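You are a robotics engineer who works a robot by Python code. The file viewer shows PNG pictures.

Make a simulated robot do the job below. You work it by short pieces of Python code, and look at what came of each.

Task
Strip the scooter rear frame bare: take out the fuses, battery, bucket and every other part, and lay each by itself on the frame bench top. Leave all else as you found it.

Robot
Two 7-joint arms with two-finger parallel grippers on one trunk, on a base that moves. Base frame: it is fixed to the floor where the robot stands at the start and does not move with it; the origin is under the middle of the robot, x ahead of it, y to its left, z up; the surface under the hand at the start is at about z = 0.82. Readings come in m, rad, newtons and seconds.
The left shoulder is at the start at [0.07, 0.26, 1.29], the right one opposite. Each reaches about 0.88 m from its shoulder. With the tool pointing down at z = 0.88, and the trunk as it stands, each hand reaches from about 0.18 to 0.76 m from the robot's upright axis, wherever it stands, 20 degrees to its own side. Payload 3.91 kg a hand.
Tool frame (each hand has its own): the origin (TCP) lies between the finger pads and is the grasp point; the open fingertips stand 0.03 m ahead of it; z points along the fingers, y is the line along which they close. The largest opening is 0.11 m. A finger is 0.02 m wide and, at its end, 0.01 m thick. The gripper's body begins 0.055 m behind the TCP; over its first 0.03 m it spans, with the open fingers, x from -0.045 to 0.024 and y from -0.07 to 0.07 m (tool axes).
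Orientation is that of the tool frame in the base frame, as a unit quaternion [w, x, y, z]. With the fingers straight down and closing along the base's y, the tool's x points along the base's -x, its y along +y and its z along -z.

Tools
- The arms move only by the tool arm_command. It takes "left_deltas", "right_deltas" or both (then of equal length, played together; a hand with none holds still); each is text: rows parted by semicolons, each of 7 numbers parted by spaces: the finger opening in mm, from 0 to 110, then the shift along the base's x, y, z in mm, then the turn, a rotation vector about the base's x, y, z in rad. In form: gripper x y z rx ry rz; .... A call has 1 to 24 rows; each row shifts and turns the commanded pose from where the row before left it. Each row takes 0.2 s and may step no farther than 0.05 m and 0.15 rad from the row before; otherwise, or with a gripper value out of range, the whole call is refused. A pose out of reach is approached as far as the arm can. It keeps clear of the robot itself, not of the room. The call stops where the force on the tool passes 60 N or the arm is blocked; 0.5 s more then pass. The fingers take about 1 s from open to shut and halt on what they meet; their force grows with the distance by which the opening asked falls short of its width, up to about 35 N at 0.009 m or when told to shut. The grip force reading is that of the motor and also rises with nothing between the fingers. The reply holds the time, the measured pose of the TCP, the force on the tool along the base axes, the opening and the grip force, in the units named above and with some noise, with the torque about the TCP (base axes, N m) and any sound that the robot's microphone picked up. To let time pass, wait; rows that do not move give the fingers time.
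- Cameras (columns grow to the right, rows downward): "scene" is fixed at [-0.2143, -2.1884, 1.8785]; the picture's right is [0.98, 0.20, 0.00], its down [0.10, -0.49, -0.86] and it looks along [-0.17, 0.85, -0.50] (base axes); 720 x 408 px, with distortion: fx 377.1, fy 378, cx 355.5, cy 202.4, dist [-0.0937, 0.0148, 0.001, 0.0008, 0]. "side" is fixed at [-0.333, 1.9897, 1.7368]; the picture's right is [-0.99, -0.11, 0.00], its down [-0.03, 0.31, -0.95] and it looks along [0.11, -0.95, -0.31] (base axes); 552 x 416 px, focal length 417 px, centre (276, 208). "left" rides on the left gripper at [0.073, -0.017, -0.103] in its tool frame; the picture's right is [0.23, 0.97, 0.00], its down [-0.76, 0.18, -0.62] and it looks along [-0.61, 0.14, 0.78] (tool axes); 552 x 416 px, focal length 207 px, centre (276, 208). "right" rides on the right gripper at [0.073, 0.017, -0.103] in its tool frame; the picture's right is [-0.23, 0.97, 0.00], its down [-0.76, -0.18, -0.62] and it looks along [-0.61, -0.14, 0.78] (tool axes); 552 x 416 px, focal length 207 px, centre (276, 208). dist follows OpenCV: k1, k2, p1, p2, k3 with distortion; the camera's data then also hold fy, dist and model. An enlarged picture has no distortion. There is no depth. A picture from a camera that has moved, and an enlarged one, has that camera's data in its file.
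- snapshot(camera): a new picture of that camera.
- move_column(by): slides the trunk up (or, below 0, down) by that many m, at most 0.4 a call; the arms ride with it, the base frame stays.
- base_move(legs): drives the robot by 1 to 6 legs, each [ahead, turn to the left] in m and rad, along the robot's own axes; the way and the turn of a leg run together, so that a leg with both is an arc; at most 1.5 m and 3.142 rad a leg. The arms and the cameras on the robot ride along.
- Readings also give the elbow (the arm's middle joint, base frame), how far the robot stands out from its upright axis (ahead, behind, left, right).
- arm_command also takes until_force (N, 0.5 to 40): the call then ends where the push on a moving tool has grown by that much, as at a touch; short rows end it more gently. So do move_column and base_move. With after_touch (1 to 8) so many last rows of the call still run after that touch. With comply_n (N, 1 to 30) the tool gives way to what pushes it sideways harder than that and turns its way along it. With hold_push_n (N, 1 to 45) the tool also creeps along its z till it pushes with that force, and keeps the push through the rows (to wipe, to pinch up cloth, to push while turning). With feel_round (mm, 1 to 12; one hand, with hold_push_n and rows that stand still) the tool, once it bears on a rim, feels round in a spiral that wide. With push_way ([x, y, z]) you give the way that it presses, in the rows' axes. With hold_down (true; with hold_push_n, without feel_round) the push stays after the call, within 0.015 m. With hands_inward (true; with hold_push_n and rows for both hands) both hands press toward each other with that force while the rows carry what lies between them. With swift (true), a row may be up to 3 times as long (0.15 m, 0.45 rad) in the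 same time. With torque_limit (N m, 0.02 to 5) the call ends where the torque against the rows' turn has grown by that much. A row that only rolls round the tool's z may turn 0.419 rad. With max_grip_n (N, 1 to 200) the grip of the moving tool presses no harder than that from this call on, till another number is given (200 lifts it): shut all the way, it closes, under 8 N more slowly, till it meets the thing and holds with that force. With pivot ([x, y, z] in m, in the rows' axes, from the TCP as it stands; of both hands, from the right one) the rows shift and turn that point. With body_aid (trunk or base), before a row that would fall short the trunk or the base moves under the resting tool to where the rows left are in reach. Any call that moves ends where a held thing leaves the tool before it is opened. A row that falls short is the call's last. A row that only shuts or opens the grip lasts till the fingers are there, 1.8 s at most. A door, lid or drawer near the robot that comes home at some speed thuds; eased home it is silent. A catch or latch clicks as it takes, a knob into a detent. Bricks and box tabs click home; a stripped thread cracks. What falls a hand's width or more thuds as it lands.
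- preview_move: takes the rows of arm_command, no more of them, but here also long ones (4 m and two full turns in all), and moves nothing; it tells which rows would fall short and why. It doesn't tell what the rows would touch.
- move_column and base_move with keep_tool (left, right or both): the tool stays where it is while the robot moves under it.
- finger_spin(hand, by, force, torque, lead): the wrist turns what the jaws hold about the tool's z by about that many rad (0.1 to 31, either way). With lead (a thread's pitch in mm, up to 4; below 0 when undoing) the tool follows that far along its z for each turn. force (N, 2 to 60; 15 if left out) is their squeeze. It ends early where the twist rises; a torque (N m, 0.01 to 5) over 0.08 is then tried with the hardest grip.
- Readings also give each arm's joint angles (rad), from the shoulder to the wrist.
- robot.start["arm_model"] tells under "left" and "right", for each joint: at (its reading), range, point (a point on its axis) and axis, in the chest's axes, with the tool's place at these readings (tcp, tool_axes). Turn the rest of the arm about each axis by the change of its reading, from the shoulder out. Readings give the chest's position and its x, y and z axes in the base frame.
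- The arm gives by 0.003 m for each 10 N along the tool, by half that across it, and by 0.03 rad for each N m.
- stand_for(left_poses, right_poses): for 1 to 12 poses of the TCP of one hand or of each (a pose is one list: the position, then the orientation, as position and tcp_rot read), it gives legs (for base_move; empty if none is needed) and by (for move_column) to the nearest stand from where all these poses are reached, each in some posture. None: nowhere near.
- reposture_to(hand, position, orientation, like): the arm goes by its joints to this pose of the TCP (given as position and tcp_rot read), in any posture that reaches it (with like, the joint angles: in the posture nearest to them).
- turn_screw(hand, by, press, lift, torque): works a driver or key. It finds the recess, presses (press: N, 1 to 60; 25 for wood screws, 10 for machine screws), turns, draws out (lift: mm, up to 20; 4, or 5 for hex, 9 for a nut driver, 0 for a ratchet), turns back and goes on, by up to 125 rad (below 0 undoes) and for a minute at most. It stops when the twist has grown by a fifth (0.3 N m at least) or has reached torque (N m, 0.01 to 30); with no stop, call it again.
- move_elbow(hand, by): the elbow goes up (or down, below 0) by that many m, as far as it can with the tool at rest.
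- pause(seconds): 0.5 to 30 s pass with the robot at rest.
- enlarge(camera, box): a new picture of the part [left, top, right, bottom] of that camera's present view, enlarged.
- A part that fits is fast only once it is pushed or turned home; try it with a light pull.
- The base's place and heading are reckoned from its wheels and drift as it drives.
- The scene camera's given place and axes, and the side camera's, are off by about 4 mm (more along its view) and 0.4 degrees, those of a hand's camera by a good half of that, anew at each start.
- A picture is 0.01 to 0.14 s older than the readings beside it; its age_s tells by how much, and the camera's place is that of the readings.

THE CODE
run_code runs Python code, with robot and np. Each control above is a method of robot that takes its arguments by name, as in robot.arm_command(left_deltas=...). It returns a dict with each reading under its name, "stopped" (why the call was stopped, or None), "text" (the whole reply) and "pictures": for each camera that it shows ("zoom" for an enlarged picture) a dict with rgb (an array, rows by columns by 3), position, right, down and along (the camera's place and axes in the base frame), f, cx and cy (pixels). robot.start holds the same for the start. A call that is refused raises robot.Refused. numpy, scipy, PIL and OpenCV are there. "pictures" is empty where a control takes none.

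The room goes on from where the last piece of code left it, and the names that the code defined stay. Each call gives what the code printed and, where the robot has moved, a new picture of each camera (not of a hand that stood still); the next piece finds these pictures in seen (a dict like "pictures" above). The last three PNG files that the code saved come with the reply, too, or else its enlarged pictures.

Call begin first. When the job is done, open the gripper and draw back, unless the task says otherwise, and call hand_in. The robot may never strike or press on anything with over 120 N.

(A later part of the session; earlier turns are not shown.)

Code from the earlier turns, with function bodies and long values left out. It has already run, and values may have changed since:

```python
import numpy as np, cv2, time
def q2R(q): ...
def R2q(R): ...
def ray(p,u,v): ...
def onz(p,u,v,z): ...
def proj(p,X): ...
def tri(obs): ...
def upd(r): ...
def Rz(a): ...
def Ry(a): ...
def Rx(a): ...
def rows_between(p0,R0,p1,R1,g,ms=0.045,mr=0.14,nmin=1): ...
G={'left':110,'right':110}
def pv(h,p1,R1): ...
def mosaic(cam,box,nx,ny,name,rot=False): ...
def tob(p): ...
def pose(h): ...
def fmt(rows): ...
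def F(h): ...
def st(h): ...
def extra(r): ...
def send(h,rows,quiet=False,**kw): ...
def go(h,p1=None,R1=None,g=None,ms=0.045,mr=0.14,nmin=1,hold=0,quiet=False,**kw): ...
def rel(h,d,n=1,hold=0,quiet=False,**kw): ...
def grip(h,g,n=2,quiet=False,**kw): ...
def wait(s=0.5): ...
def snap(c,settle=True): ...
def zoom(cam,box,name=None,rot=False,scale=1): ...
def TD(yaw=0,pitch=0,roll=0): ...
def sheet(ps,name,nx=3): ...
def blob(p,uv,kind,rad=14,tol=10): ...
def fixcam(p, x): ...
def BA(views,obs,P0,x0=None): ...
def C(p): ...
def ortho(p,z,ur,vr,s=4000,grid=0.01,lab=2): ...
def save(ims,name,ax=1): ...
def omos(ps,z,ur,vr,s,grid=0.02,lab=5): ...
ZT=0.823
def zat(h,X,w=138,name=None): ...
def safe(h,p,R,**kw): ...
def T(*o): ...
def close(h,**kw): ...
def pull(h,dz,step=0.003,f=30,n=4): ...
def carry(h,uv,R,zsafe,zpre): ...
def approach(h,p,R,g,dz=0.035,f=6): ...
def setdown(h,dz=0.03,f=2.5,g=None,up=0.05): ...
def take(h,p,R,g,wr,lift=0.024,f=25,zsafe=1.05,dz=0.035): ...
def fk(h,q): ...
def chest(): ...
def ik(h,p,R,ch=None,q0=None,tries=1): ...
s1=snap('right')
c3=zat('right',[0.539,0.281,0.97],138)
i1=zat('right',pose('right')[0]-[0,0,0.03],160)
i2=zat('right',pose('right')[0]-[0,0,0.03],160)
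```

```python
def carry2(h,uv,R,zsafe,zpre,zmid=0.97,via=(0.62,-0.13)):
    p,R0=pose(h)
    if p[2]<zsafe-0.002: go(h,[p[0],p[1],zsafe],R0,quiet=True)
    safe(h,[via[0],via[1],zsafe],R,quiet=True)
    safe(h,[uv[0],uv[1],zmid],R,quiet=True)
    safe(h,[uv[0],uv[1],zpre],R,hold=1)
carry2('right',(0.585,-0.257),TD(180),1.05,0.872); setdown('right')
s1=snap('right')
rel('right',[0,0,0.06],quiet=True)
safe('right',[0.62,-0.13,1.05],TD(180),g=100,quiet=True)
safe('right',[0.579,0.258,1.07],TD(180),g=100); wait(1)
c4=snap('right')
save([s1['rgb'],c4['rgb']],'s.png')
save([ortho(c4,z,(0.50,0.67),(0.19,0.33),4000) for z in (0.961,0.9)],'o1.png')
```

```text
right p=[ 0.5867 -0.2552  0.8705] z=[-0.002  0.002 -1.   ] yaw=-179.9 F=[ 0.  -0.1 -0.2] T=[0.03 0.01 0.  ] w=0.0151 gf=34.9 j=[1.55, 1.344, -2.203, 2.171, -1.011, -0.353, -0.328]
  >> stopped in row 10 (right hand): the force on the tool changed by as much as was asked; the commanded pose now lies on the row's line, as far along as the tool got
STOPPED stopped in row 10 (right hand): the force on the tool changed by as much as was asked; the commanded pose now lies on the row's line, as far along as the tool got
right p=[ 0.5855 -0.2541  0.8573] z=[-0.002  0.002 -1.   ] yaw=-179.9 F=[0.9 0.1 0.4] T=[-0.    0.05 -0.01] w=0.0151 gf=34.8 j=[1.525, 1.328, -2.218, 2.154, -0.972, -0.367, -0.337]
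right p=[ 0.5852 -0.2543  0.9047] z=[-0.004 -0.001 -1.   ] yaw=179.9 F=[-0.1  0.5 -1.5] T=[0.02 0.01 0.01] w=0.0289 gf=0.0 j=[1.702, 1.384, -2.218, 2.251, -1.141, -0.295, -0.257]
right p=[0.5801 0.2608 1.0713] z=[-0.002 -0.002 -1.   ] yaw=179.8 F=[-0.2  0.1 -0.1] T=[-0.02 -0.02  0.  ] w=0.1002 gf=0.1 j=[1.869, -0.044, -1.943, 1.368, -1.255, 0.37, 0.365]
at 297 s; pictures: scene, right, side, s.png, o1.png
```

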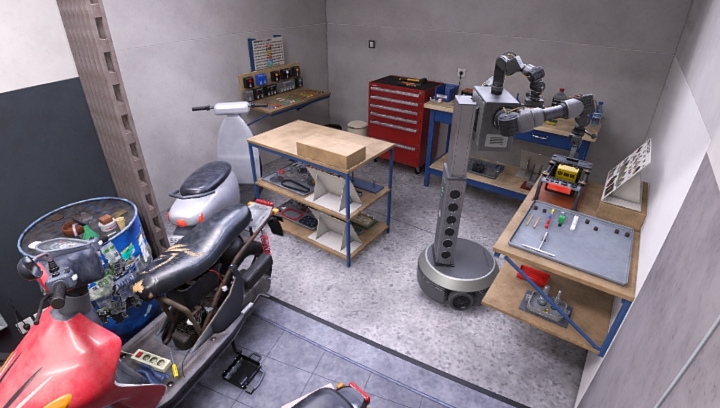

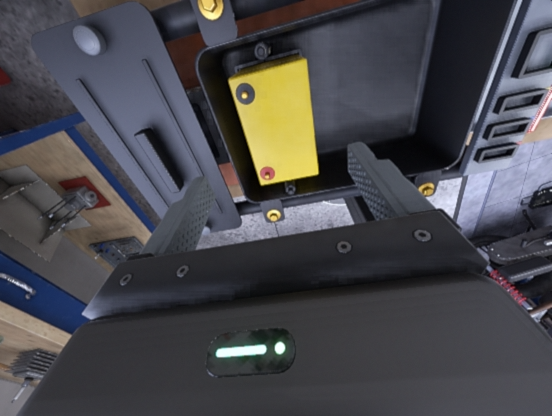

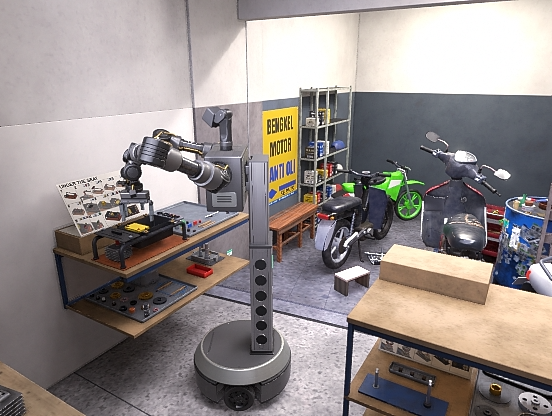

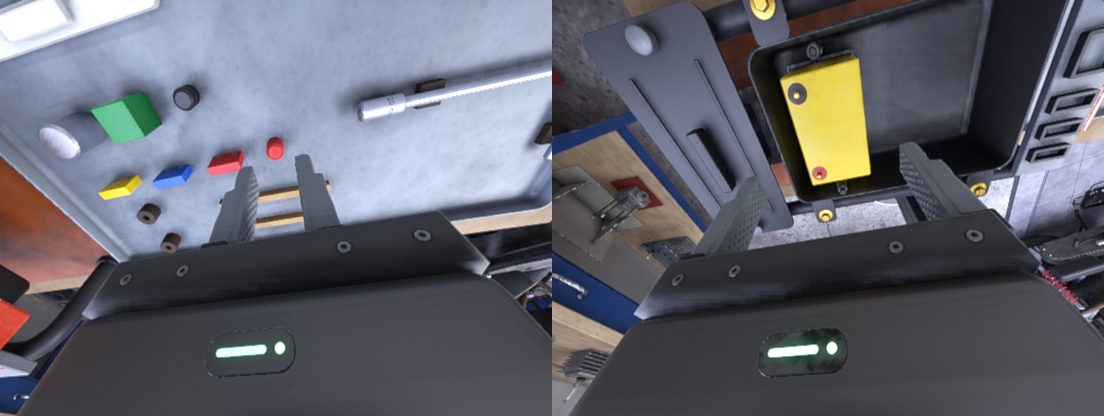

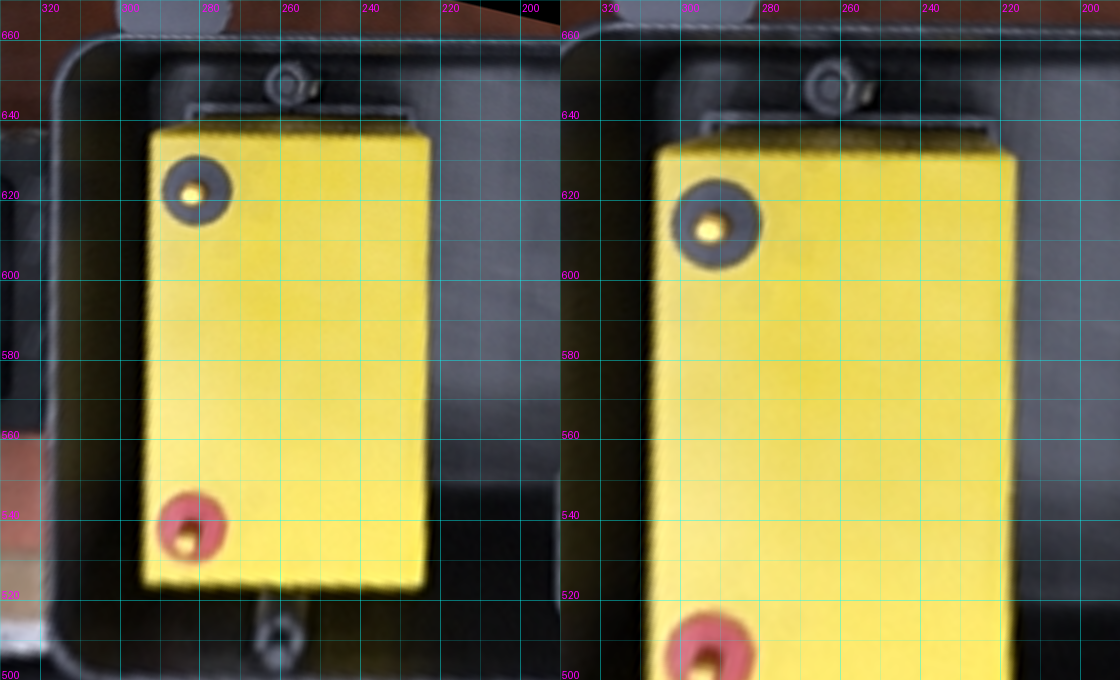

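```python
Rb=TD(179.2)
safe('right',[0.580,0.257,1.01],Rb,g=80,quiet=True); wait(1)
go('right',[0.580,0.257,1.0],Rb,hold=1); wait(0.7)
zat('right',[0.58,0.258,0.96],300,'z1.png')
r=go('right',[0.580,0.257,0.962],Rb,ms=0.004,until_force=5)
if not r['stopped']:
    rel('right',[0,0.001,0],quiet=True)
    close('right')
    pull('right',0.012,f=35); wait(0.5); print(st('right'))
```

```text
right p=[0.5814 0.2574 1.001 ] z=[-0.001 -0.004 -1.   ] yaw=179.3 F=[ 0.5 -0.2  0.5] T=[ 0.   -0.01  0.02] w=0.0802 gf=0.1 j=[1.754, -0.045, -2.011, 1.363, -1.169, 0.272, 0.38]
right p=[0.5796 0.257  0.9609] z=[ 0.003  0.007 -1.   ] yaw=179.0 F=[ 0.5  0.1 -0.9] T=[ 0.03 -0.04  0.02] w=0.0802 gf=0.0 j=[1.679, -0.051, -2.035, 1.342, -1.127, 0.208, 0.379]
right p=[0.5793 0.2571 0.9607] z=[ 0.003  0.007 -1.   ] yaw=179.0 F=[1.1 0.  0. ] T=[ 0.02 -0.01 -0.05] w=0.0703 gf=34.7 j=[1.679, -0.054, -2.035, 1.335, -1.129, 0.209, 0.379]
right p=[0.5803 0.2583 0.9718] z=[-0.003  0.005 -1.   ] yaw=179.0 F=[  0.4   0.2 -12.9] T=[-0.01  0.03  0.  ] w=0.0703 gf=35.3 j=[1.7, -0.047, -2.021, 1.349, -1.143, 0.22, 0.384]
right p=[0.5803 0.2579 0.9722] z=[-0.003  0.005 -1.   ] yaw=179.0 F=[ -1.    0.5 -14.5] T=[-0.    0.01 -0.01] w=0.0703 gf=34.8 j=[1.7, -0.047, -2.021, 1.351, -1.145, 0.222, 0.384]
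at 307 s; pictures: scene, right, side, z1.png
```

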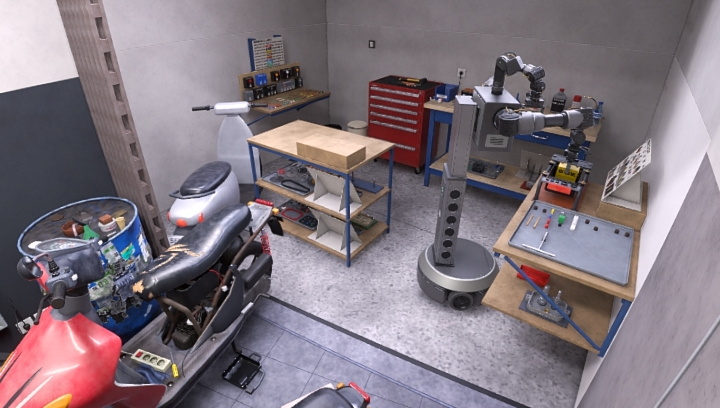

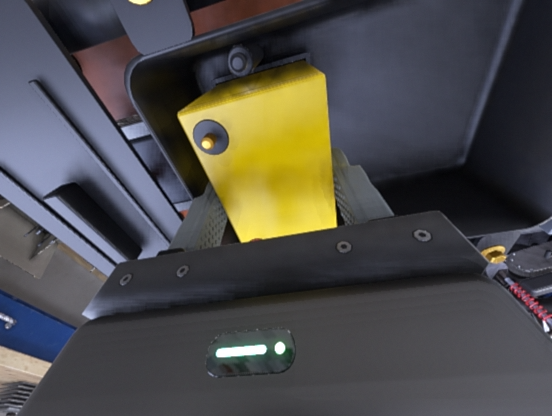

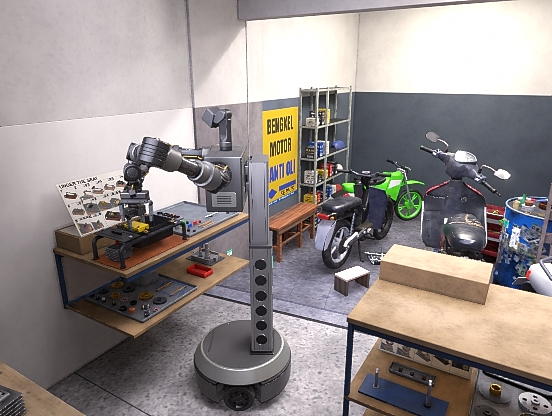

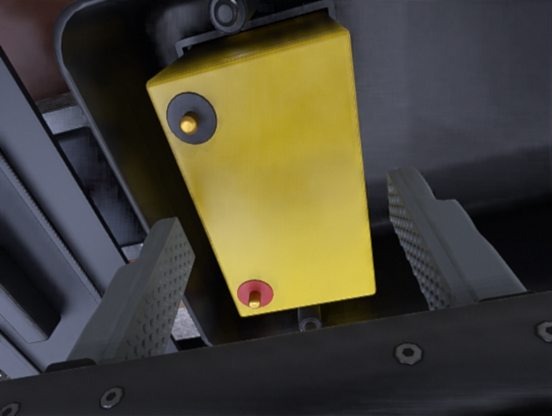

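```python
go('right',[0.580,0.258,1.09],Rb,ms=0.012,until_force=10); wait(0.5)
zoom('side',[110,180,200,248],'z1.png')
def pvpath(h,path):
    p0,R0=pose(h); rows=[]
    for p,R in path:
        rows+=rows_between(p0,R0,np.array(p,float),R,G[h],ms=0.1,mr=0.3); p0,R0=np.array(p,float),R
    return robot.preview_move(**{h+'_deltas':fmt(rows)})['text']
print(pvpath('right',[([0.68,-0.12,1.09],Rb),([0.885,-0.19,1.0],Rb),([0.885,-0.19,0.905],Rb)]))
```

```text
right p=[0.5808 0.2582 1.0907] z=[ 0.003 -0.004 -1.   ] yaw=179.3 F=[ -0.9   0.3 -13.6] T=[ 0.01  0.04 -0.01] w=0.0703 gf=35.7 j=[1.937, -0.038, -1.979, 1.41, -1.213, 0.426, 0.407]
every row is in reach
at 313 s; pictures: scene, right, side, z1.png
```

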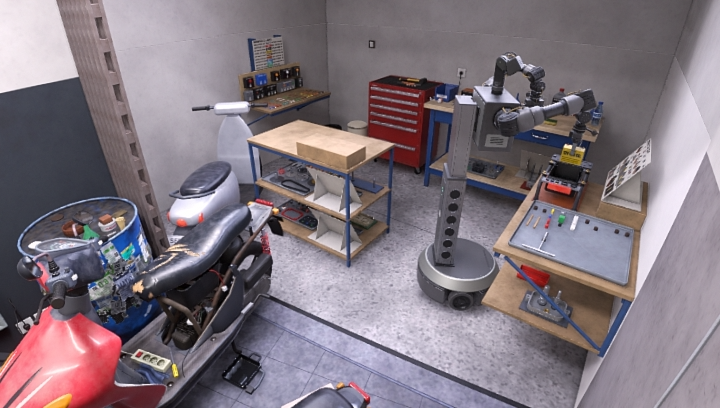

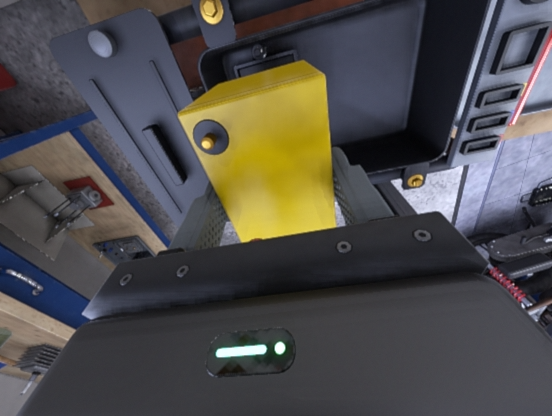

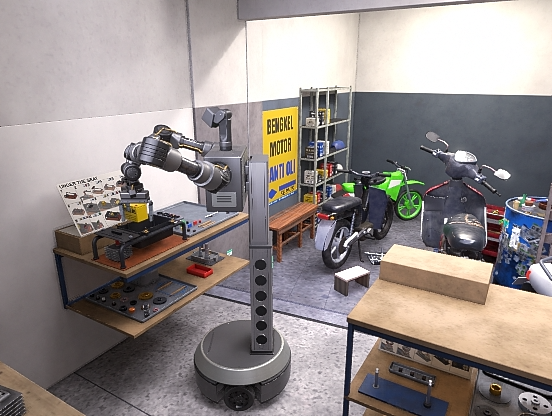

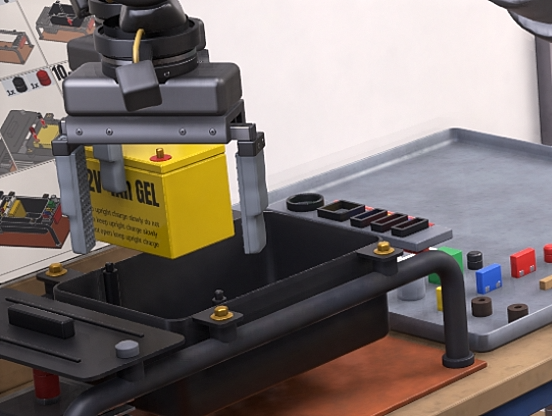

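```python
go('right',[0.68,-0.12,1.09],Rb,ms=0.03,quiet=True)
go('right',[0.885,-0.19,1.0],TD(180),ms=0.03,hold=1)
zoom('scene',[540,170,660,260],'z1.png')
go('right',[0.885,-0.19,0.945],TD(180),ms=0.015,hold=1); wait(0.5)
r=send('right',[[0,0,0,-2,0,0,0]]*24,until_force=9); wait(0.5); print(st('right'))
```

```text
right p=[ 0.8852 -0.1909  0.9991] z=[ 0.003  0.003 -1.   ] yaw=-179.8 F=[  0.4   0.1 -14.4] T=[ 0.    0.02 -0.01] w=0.0703 gf=34.5 j=[1.794, 0.768, -2.311, 0.981, -1.147, 0.449, -0.803]
right p=[ 0.8825 -0.1895  0.9465] z=[ 0.003  0.003 -1.   ] yaw=-179.7 F=[ -0.1  -0.4 -13.8] T=[-0.04  0.01 -0.01] w=0.0703 gf=34.4 j=[1.625, 0.764, -2.162, 0.892, -1.141, 0.37, -0.859]
  >> stopped in row 23 (right hand): the force on the tool changed by as much as was asked; the commanded pose now lies on the row's line, as far along as the tool got
STOPPED stopped in row 23 (right hand): the force on the tool changed by as much as was asked; the commanded pose now lies on the row's line, as far along as the tool got
right p=[ 0.8836 -0.1909  0.9084] z=[ 0.003  0.005 -1.   ] yaw=-179.8 F=[ -0.2   0.2 -13.3] T=[-0.02  0.01  0.  ] w=0.0703 gf=35.3 j=[1.532, 0.731, -2.159, 0.812, -1.073, 0.387, -0.867]
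right p=[ 0.8837 -0.1908  0.9084] z=[ 0.003  0.005 -1.   ] yaw=-179.8 F=[-1.1  0.2 -9.9] T=[-0.11 -0.21  0.01] w=0.0703 gf=35.2 j=[1.532, 0.731, -2.159, 0.812, -1.073, 0.387, -0.867]
at 327 s; pictures: scene, right, side, z1.png
```

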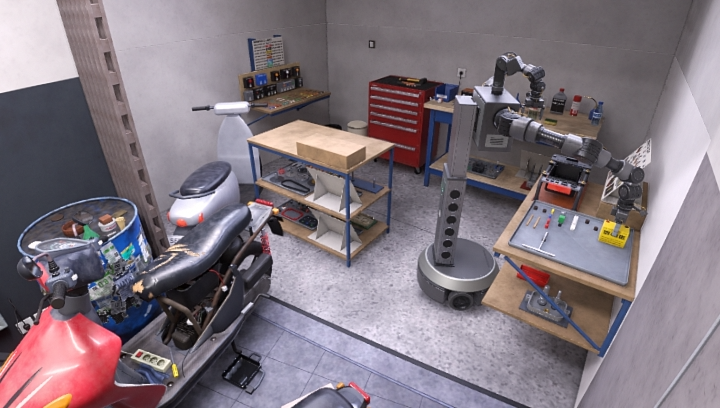

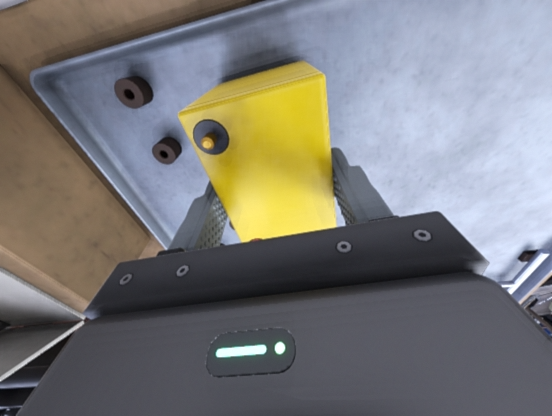

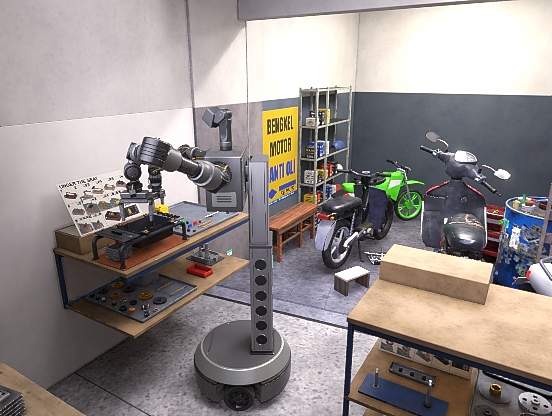

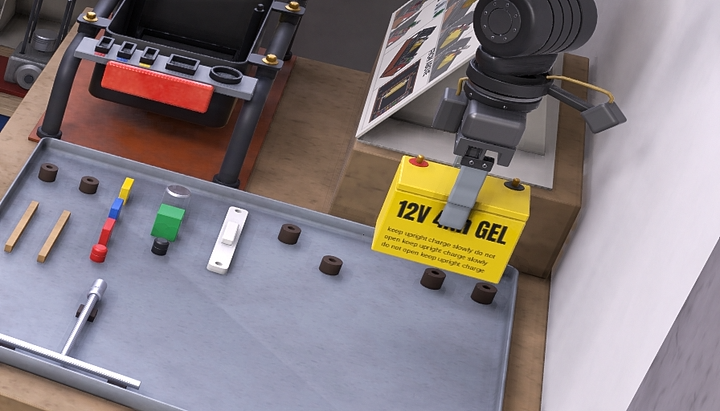

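```python
rel('right',[0,0,-0.002],n=2,hold=2)
grip('right',92,3); wait(0.5)
rel('right',[0,0,0.09],n=4)
safe('right',[0.68,-0.1,1.06],TD(180),g=100,quiet=True)
safe('right',[0.55,0.255,1.03],TD(180),g=100); wait(1)
d1=zat('right',[0.58,0.258,0.876],230)
safe('right',[0.58,0.27,1.03],TD(90),g=100); wait(1)
d2=zat('right',[0.58,0.258,0.876],230)
sheet([d1,d2],'s.png',2)
save([ortho(p,0.876,(0.49,0.67),(0.19,0.33),4000) for p in (d1,d2)],'o1.png')
```

```text
right p=[ 0.8833 -0.1907  0.9084] z=[ 0.003  0.005 -1.   ] yaw=-179.8 F=[ 1.4  0.2 -8.1] T=[-0.12  0.23  0.03] w=0.0703 gf=35.5 j=[1.531, 0.731, -2.159, 0.812, -1.073, 0.386, -0.867]
right p=[ 0.8832 -0.1912  0.9084] z=[ 0.001  0.004 -1.   ] yaw=-179.8 F=[-0.4  0.7 -0.2] T=[0.03 0.01 0.  ] w=0.0915 gf=0.1 j=[1.527, 0.728, -2.161, 0.799, -1.073, 0.394, -0.873]
right p=[ 0.8855 -0.1912  0.9961] z=[ 0.003  0.005 -1.   ] yaw=-179.8 F=[ 0.2 -0.2  0.8] T=[-0.   -0.01  0.  ] w=0.0915 gf=0.0 j=[1.719, 0.773, -2.161, 0.899, -1.239, 0.384, -0.895]
right p=[0.5488 0.2545 1.0315] z=[-0.008 -0.002 -1.   ] yaw=179.6 F=[-0.2  0.2  0. ] T=[-0.03  0.03 -0.01] w=0.0999 gf=0.1 j=[1.813, -0.047, -1.962, 1.482, -1.189, 0.281, 0.49]
right p=[0.5815 0.2713 1.0313] z=[ 0.007 -0.004 -1.   ] yaw=89.9 F=[0.1 0.5 0.1] T=[ 0.03 -0.04  0.  ] w=0.0999 gf=0.1 j=[1.792, -0.075, -1.967, 1.304, -1.23, 0.318, 1.909]
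at 344 s; pictures: scene, right, side, s.png, o1.png
```

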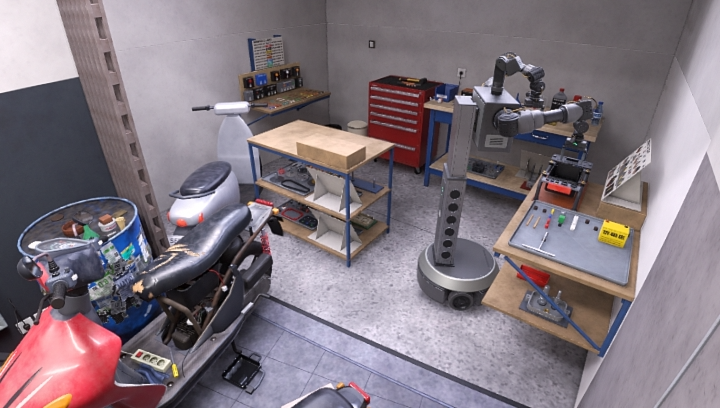

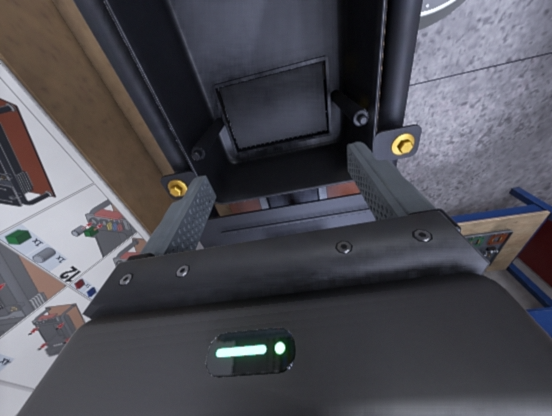

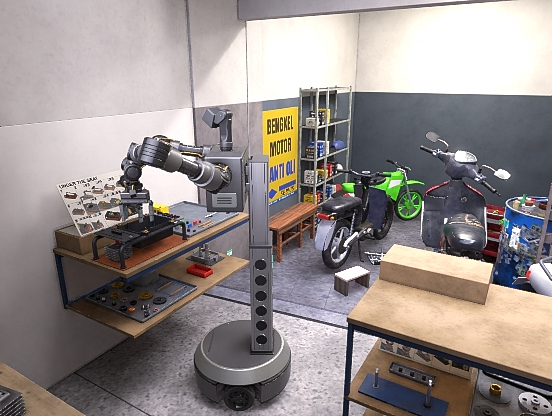

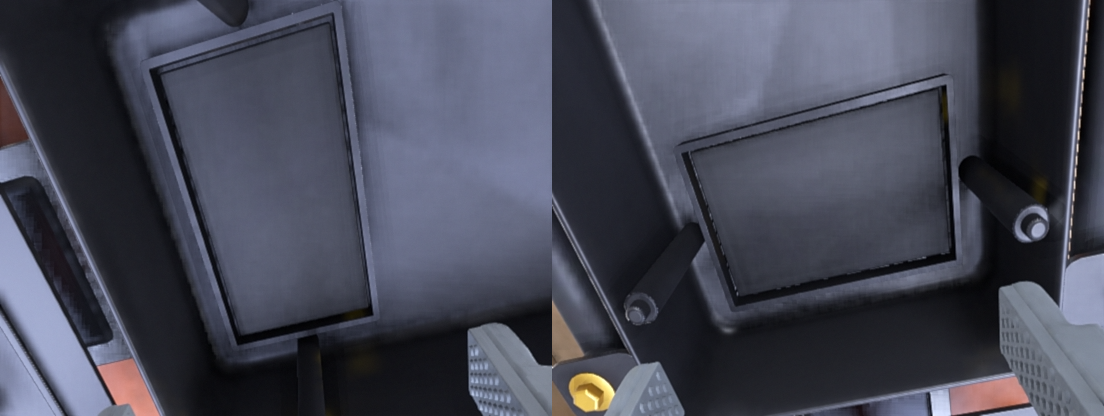

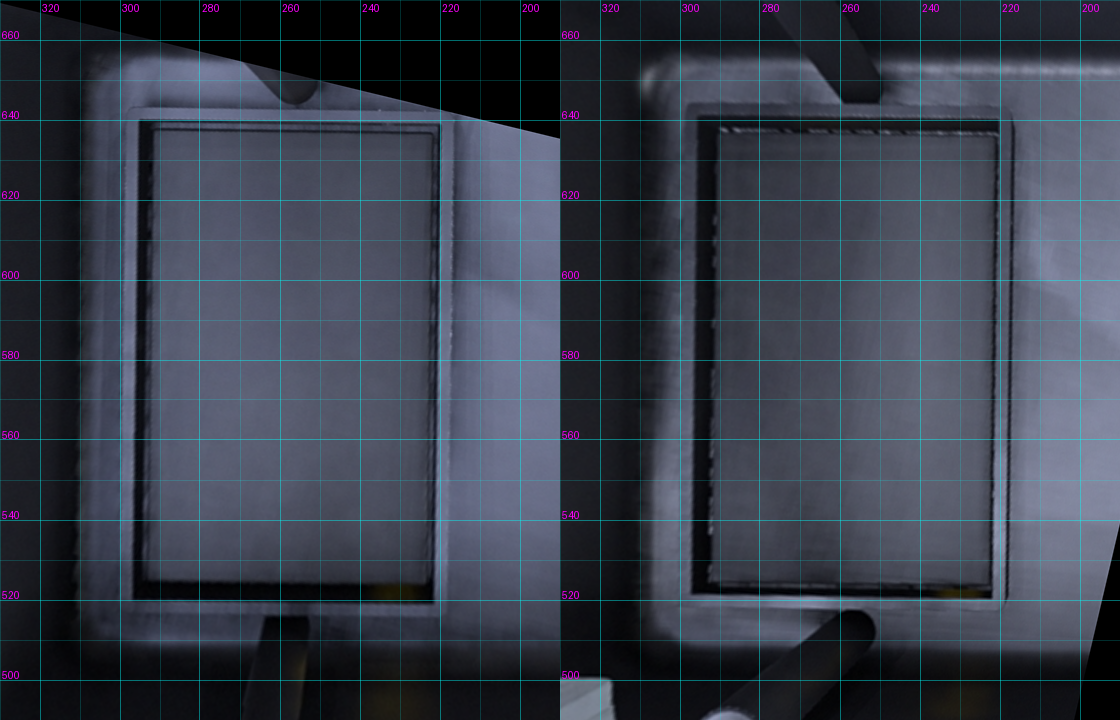

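```python
BO={'NL':np.array([0.4758,0.289]),'FL':np.array([0.683,0.286]),'NR':np.array([0.4735,0.099]),'FR':np.array([0.681,0.096])}
def lookbolt(h,uv,yaws=(90,180),z=1.02,g=40,zt=0.9645):
    out=[]
    for y in yaws:
        safe(h,[uv[0],uv[1],z],TD(y),g=g,quiet=True); wait(1.0)
        out.append(zat(h,[uv[0],uv[1],zt],92))
    return out
e=lookbolt('right',BO['NL'])
sheet(e,'s.png',2)
u,v=BO['NL']
save([ortho(p,0.9645,(u-0.02,u+0.02),(v-0.02,v+0.02),14000,grid=0.002,lab=5) for p in e],'o1.png')
```

```text
at 350 s; pictures: scene, right, side, s.png, o1.png
```

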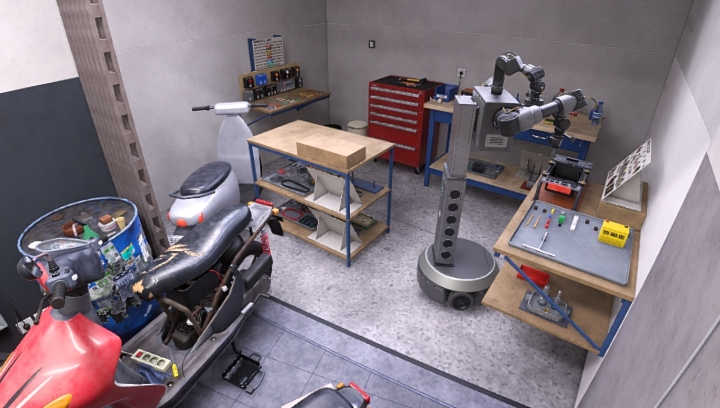

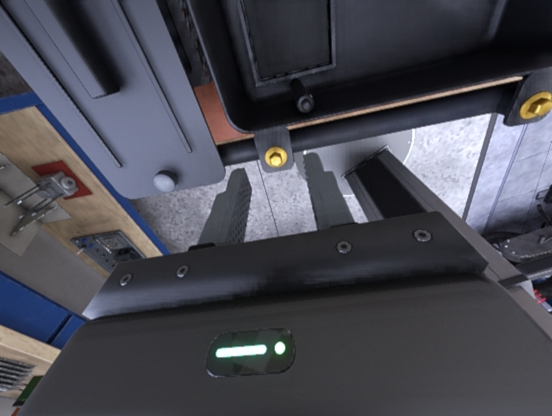

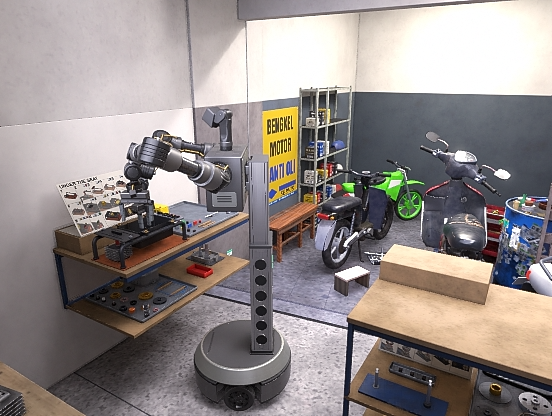

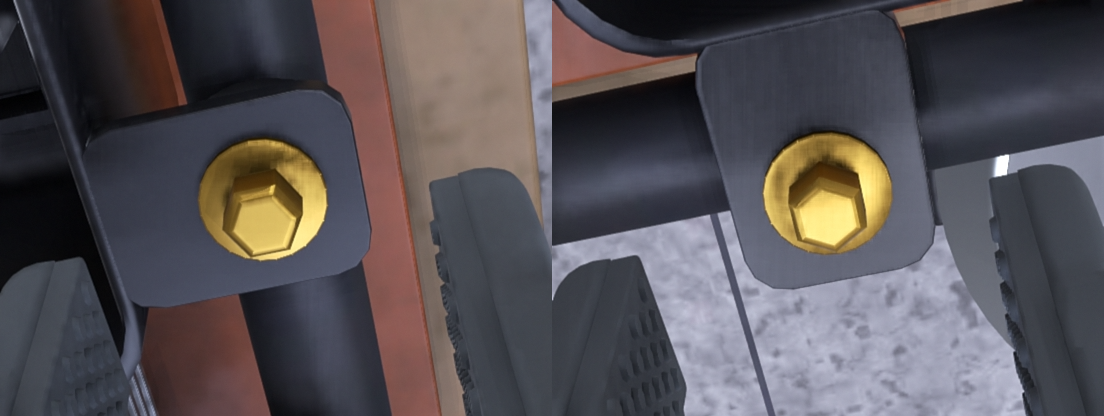

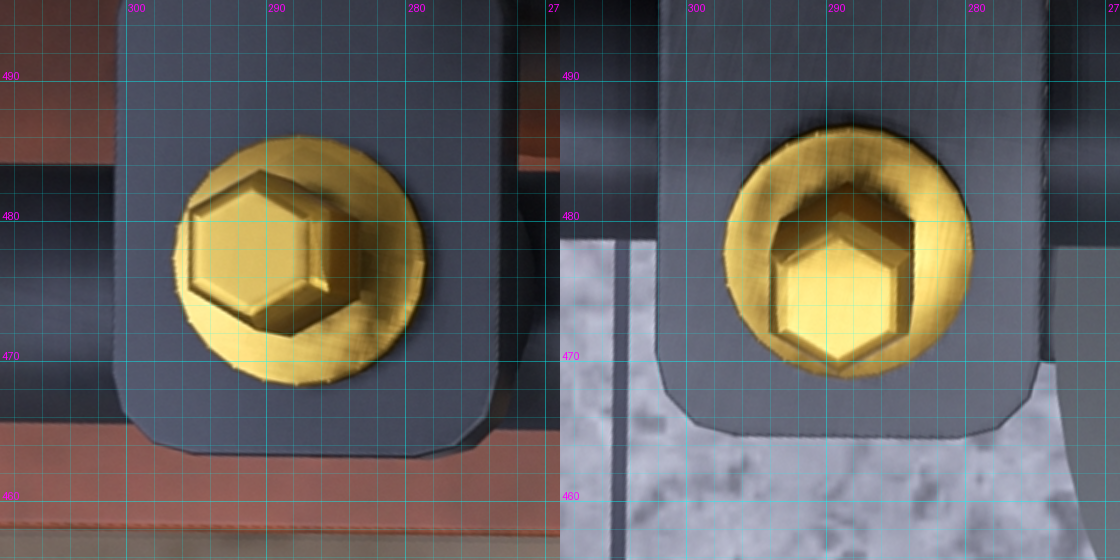

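```python
BO['NL']=np.array([0.4775,0.2885])
def onbolt(h,uv,yaw,g=15):
    R=TD(yaw)
    safe(h,[uv[0],uv[1],1.012],R,g=g,quiet=True); wait(1)
    go(h,[uv[0],uv[1],1.004],R,quiet=True,hold=1); wait(0.7)
    r=send(h,[[g,0,0,-1,0,0,0]]*20,until_force=2.5,quiet=True); wait(0.7); print('touch',st(h))
    z=pose(h)[0][2]
    go(h,[uv[0],uv[1],z+0.0008],R,hold=1,quiet=True); wait(0.5)
    return z
zw=onbolt('right',BO['NL'],180)
close('right')
f1=zat('right',[*BO['NL'],0.9645],92)
for i in range(6):
    r=send('right',[[0,0,0,0,0,0,0.06],[0,0,0,0,0,0,0]],torque_limit=0.6)
    if r['stopped']: break
f2=zat('right',[*BO['NL'],0.9645],92)
sheet([f1,f2],'s.png',2)
```

```text
>> stopped in row 13 (right hand): the force on the tool changed by as much as was asked; the commanded pose now lies on the row's line, as far along as the tool got
STOPPED stopped in row 13 (right hand): the force on the tool changed by as much as was asked; the commanded pose now lies on the row's line, as far along as the tool got
touch right p=[0.4763 0.2884 0.9943] z=[-0.002 -0.    -1.   ] yaw=179.8 F=[-0.6 -0.1  1.1] T=[ 0.02  0.01 -0.03] w=0.0154 gf=0.0 j=[1.826, -0.234, -2.08, 1.503, -1.014, 0.286, 0.702]
right p=[0.4789 0.2891 0.9942] z=[ 0.003  0.003 -1.   ] yaw=-179.6 F=[ 0.2 -1.6 -0.7] T=[-0.05 -0.01  0.01] w=0.0096 gf=35.3 j=[1.827, -0.234, -2.082, 1.503, -1.012, 0.281, 0.693]
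right p=[0.4789 0.2892 0.9942] z=[ 0.001  0.002 -1.   ] yaw=-176.4 F=[0.2 0.2 1.1] T=[-0.01 -0.   -0.04] w=0.0096 gf=35.4 j=[1.833, -0.237, -2.091, 1.503, -1.004, 0.288, 0.641]
right p=[0.4789 0.2893 0.9942] z=[ 0.001  0.002 -1.   ] yaw=-172.9 F=[-0.4 -0.2  1. ] T=[-0.01  0.02  0.01] w=0.0096 gf=34.2 j=[1.838, -0.239, -2.1, 1.503, -0.993, 0.293, 0.583]
right p=[0.4785 0.2892 0.9942] z=[ 0.003  0.003 -1.   ] yaw=-169.4 F=[-0.2 -0.1  0.6] T=[-0.01  0.02 -0.02] w=0.0096 gf=35.3 j=[1.843, -0.243, -2.107, 1.506, -0.984, 0.298, 0.529]
right p=[0.4768 0.2893 0.9948] z=[ 0.004 -0.001 -1.   ] yaw=-165.9 F=[ 1.  -0.8 -0.4] T=[-0.   -0.02  0.01] w=0.0096 gf=34.5 j=[1.85, -0.246, -2.114, 1.51, -0.974, 0.302, 0.476]
right p=[0.4768 0.2892 0.9956] z=[ 0.002  0.001 -1.   ] yaw=-162.6 F=[-0.7  0.7 -0.6] T=[-0.02  0.02  0.  ] w=0.0096 gf=34.6 j=[1.84, -0.244, -2.107, 1.504, -0.984, 0.295, 0.407]
right p=[0.4769 0.2892 0.9956] z=[ 0.004  0.002 -1.   ] yaw=-158.8 F=[0.1 0.8 0. ] T=[-0.03 -0.03  0.01] w=0.0096 gf=35.3 j=[1.845, -0.246, -2.115, 1.506, -0.974, 0.3, 0.347]
at 363 s; pictures: scene, right, side, s.png
```

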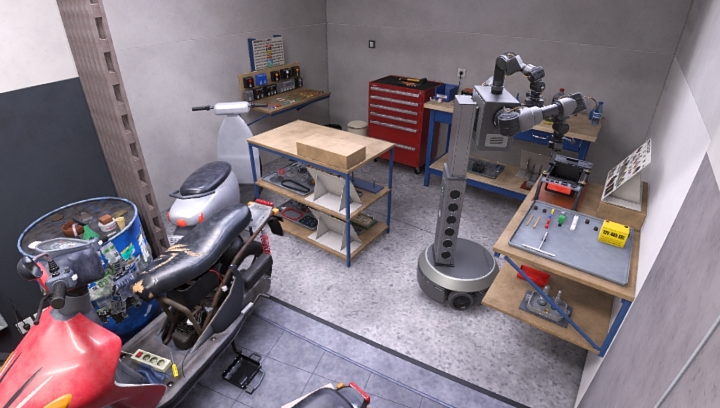

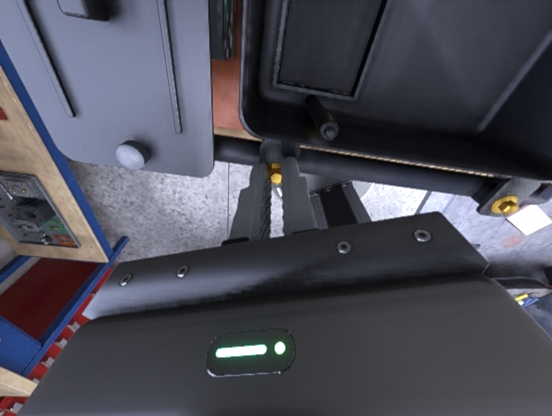

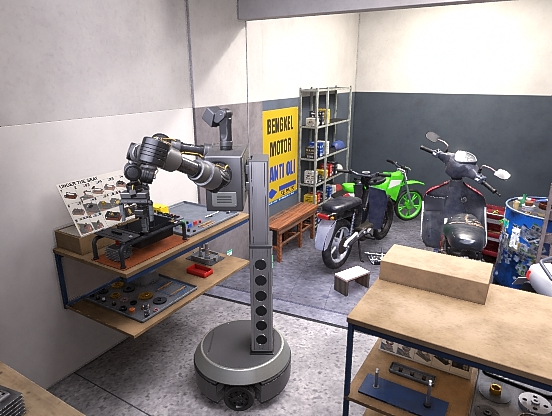

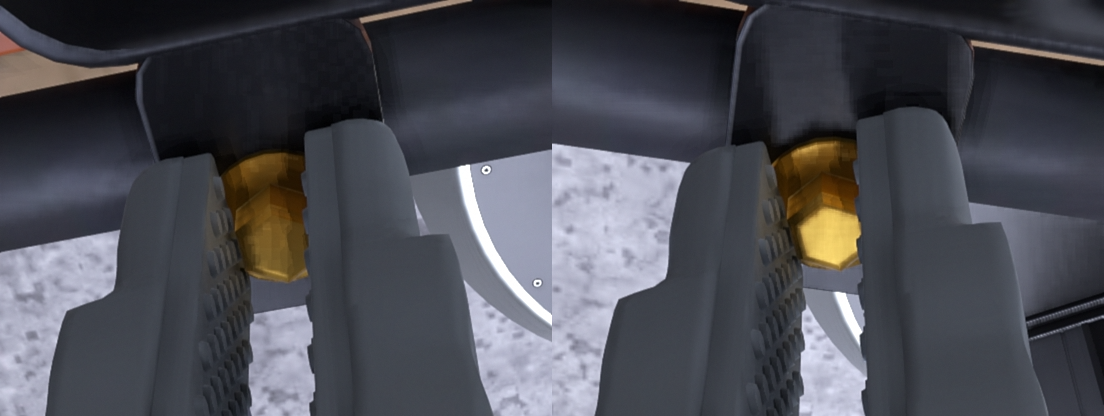

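```python
r=upd(robot.finger_spin(hand='right',by=-12.5,lead=-1.0,force=20)); extra(r); print(r['stopped']); print(st('right'))
f2=zat('right',[*BO['NL'],0.9645],92,'z1.png')
```

```text
>> fingers rolled: -4.712
  >> strokes: 3
  >> stopped: it has come off its thread and is still held
it has come off its thread and is still held
right p=[0.4786 0.2879 0.9998] z=[-0.009 -0.001 -1.   ] yaw=-68.7 F=[ 0.4  0.7 -0.7] T=[-0.03  0.04 -0.02] w=0.0099 gf=20.1 j=[1.869, -0.246, -2.133, 1.517, -0.942, 0.328, -1.211]
at 380 s; pictures: scene, right, side, z1.png
```

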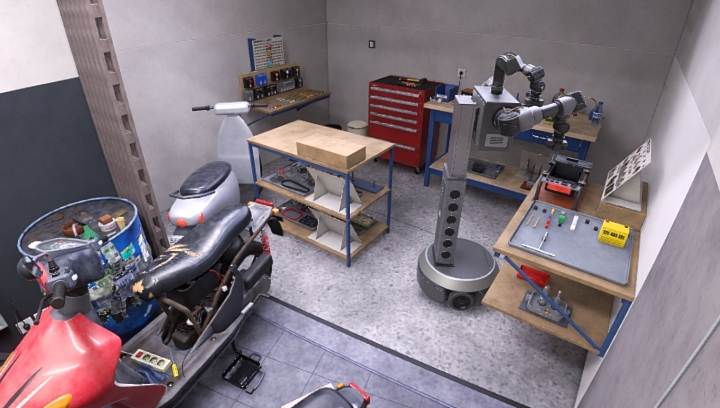

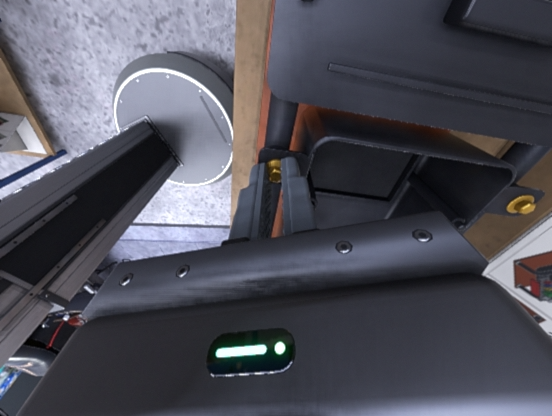

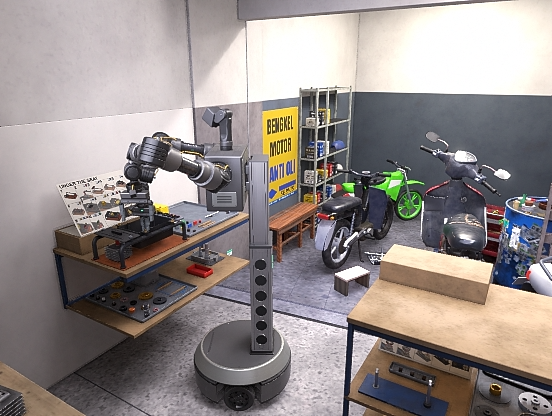

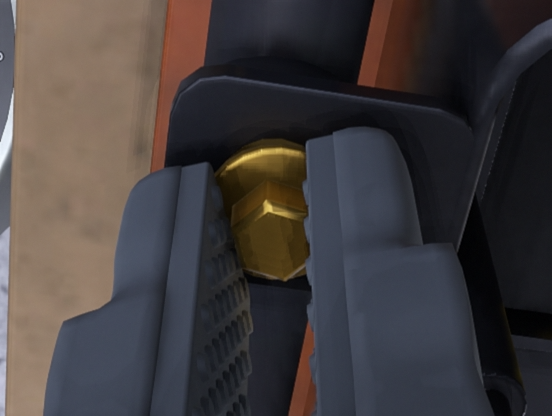

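```python
pull('right',0.03,step=0.002,f=8,n=5)
f2=zat('right',[*BO['NL'],0.99],138,'z1.png')
zoom('side',[110,185,180,238],'z2.png');
```

```text
right p=[0.4781 0.2867 1.0106] z=[-0.009 -0.001 -1.   ] yaw=-68.7 F=[0.6 0.1 1. ] T=[-0.03  0.02  0.01] w=0.0097 gf=34.4 j=[1.89, -0.239, -2.121, 1.525, -0.949, 0.344, -1.211]
right p=[0.4785 0.2866 1.0216] z=[-0.009 -0.001 -1.   ] yaw=-68.7 F=[-0.7 -0.4  0.2] T=[ 0.03 -0.01 -0.01] w=0.0097 gf=34.0 j=[1.911, -0.234, -2.107, 1.534, -0.96, 0.358, -1.208]
right p=[0.477  0.287  1.0293] z=[-0.009 -0.001 -1.   ] yaw=-68.7 F=[-0.6  0.3 -0.6] T=[ 0.01 -0.    0.01] w=0.0097 gf=34.7 j=[1.929, -0.229, -2.094, 1.541, -0.967, 0.372, -1.204]
at 384 s; pictures: scene, right, side, z1.png, z2.png
```

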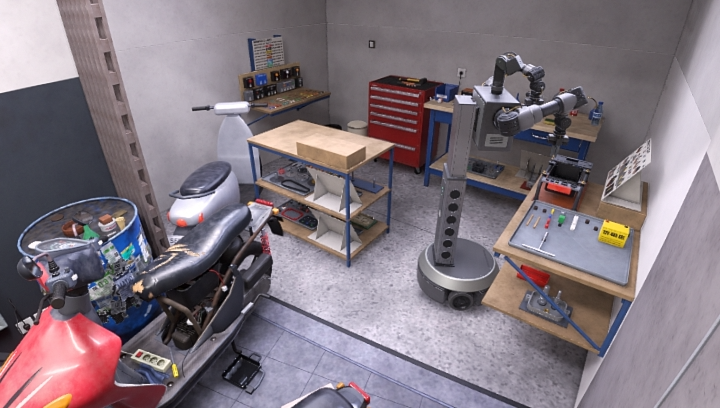

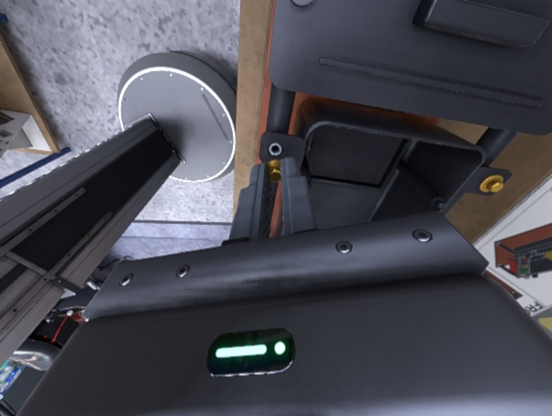

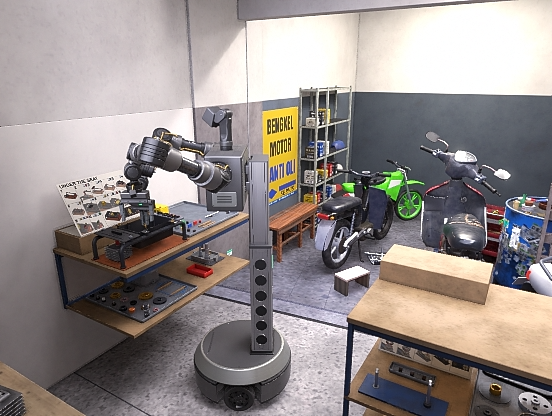

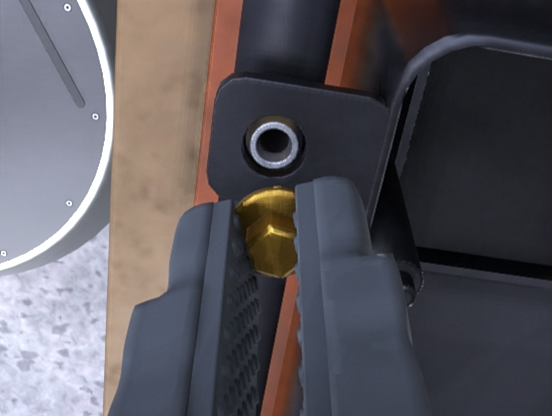

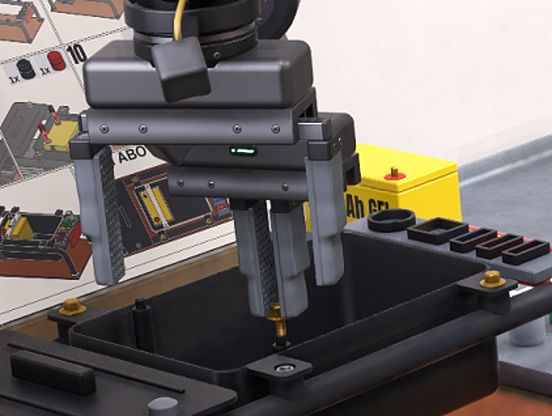

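```python
def laydown(h,tip,L=0.047,yaw=180,pitch=-28,zsafe=1.05,zmid=0.97,g=26):
    R=TD(yaw,pitch); t=np.array([tip[0],tip[1],ZT])-L*R[:,2]
    p,R0=pose(h)
    if p[2]<zsafe-0.002: go(h,[p[0],p[1],zsafe],R0,quiet=True)
    yw=np.degrees(np.arctan2(-R0[0,1],R0[1,1]))%360
    safe(h,[0.62,-0.13,zsafe],TD(180),quiet=True)
    safe(h,[t[0],t[1],zmid],R,quiet=True)
    safe(h,[t[0],t[1],t[2]+0.018],R,hold=1)
    r=send(h,[[G[h],0,0,-1.5,0,0,0]]*22,until_force=2)
    if not r['stopped']: raise Exception('no touch')
    grip(h,g,3,quiet=True); wait(1.0)
    rel(h,[0,0,0.05],n=3); wait(0.5)
    return zat(h,[tip[0]-0.01,tip[1],ZT],184)
i1=laydown('right',(0.785,-0.21)); save(i1['rgb'],'s.png')
```

```text
right p=[ 0.7639 -0.21    0.882 ] z=[ 0.47   0.004 -0.883] yaw=-179.8 F=[ 0.2 -0.   0.1] T=[ 0.    0.01 -0.01] w=0.0097 gf=34.5 j=[1.503, 1.178, -2.15, 1.866, -0.71, -0.635, -0.527]
  >> stopped in row 13 (right hand): the force on the tool changed by as much as was asked; the commanded pose now lies on the row's line, as far along as the tool got
STOPPED stopped in row 13 (right hand): the force on the tool changed by as much as was asked; the commanded pose now lies on the row's line, as far along as the tool got
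right p=[ 0.764  -0.2108  0.8655] z=[ 0.47   0.004 -0.883] yaw=-179.8 F=[1.  0.2 0.1] T=[ 0.   -0.03  0.  ] w=0.0097 gf=34.6 j=[1.457, 1.166, -2.154, 1.836, -0.653, -0.642, -0.555]
right p=[ 0.7638 -0.2113  0.9158] z=[ 0.47   0.004 -0.883] yaw=-179.8 F=[-0.2  1.   0.9] T=[-0.03 -0.   -0.06] w=0.0258 gf=0.1 j=[1.569, 1.222, -2.101, 1.93, -0.84, -0.623, -0.487]
at 398 s; pictures: scene, right, side, s.png
```

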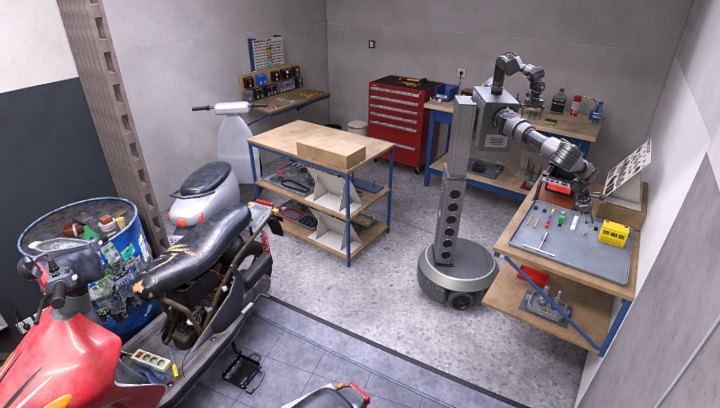

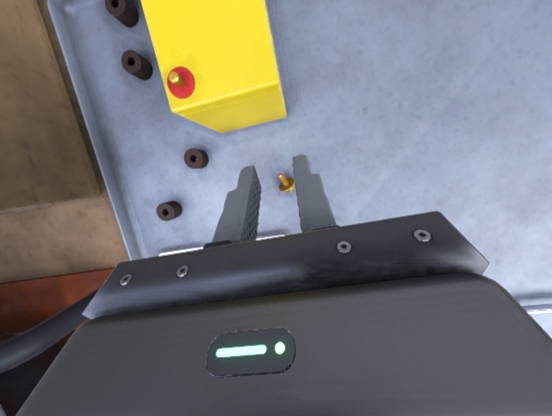

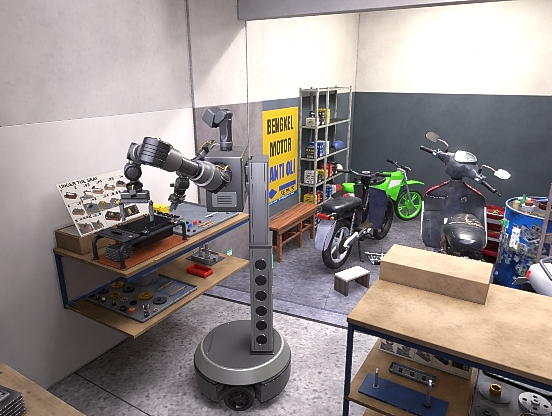

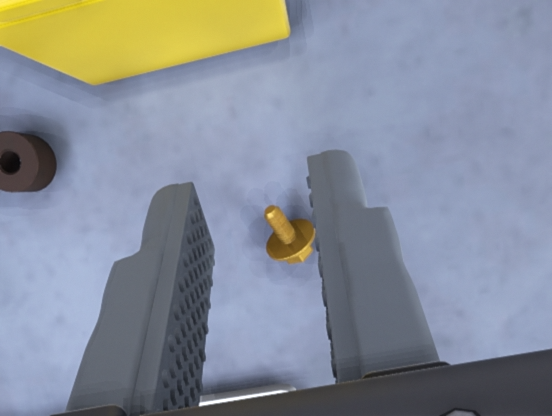

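```python
rel('right',[0,0,0.06],quiet=True)
safe('right',[0.66,-0.1,1.04],TD(180),g=40,quiet=True)
ims=[]; E={}
for n in ('FR','FL','NR'):
    u,v=BO[n]
    safe('right',[u,v,1.04],TD(180),quiet=True)
    E[n]=lookbolt('right',BO[n],yaws=(180,))
    ims.append(ortho(E[n][0],0.963,(u-0.0175,u+0.0175),(v-0.0175,v+0.0175),14000,grid=0.002,lab=5)[:485,:485])
    rel('right',[0,0,0.02],quiet=True)
save(ims,'o1.png')
```

```text
at 415 s; pictures: scene, right, side, o1.png
```

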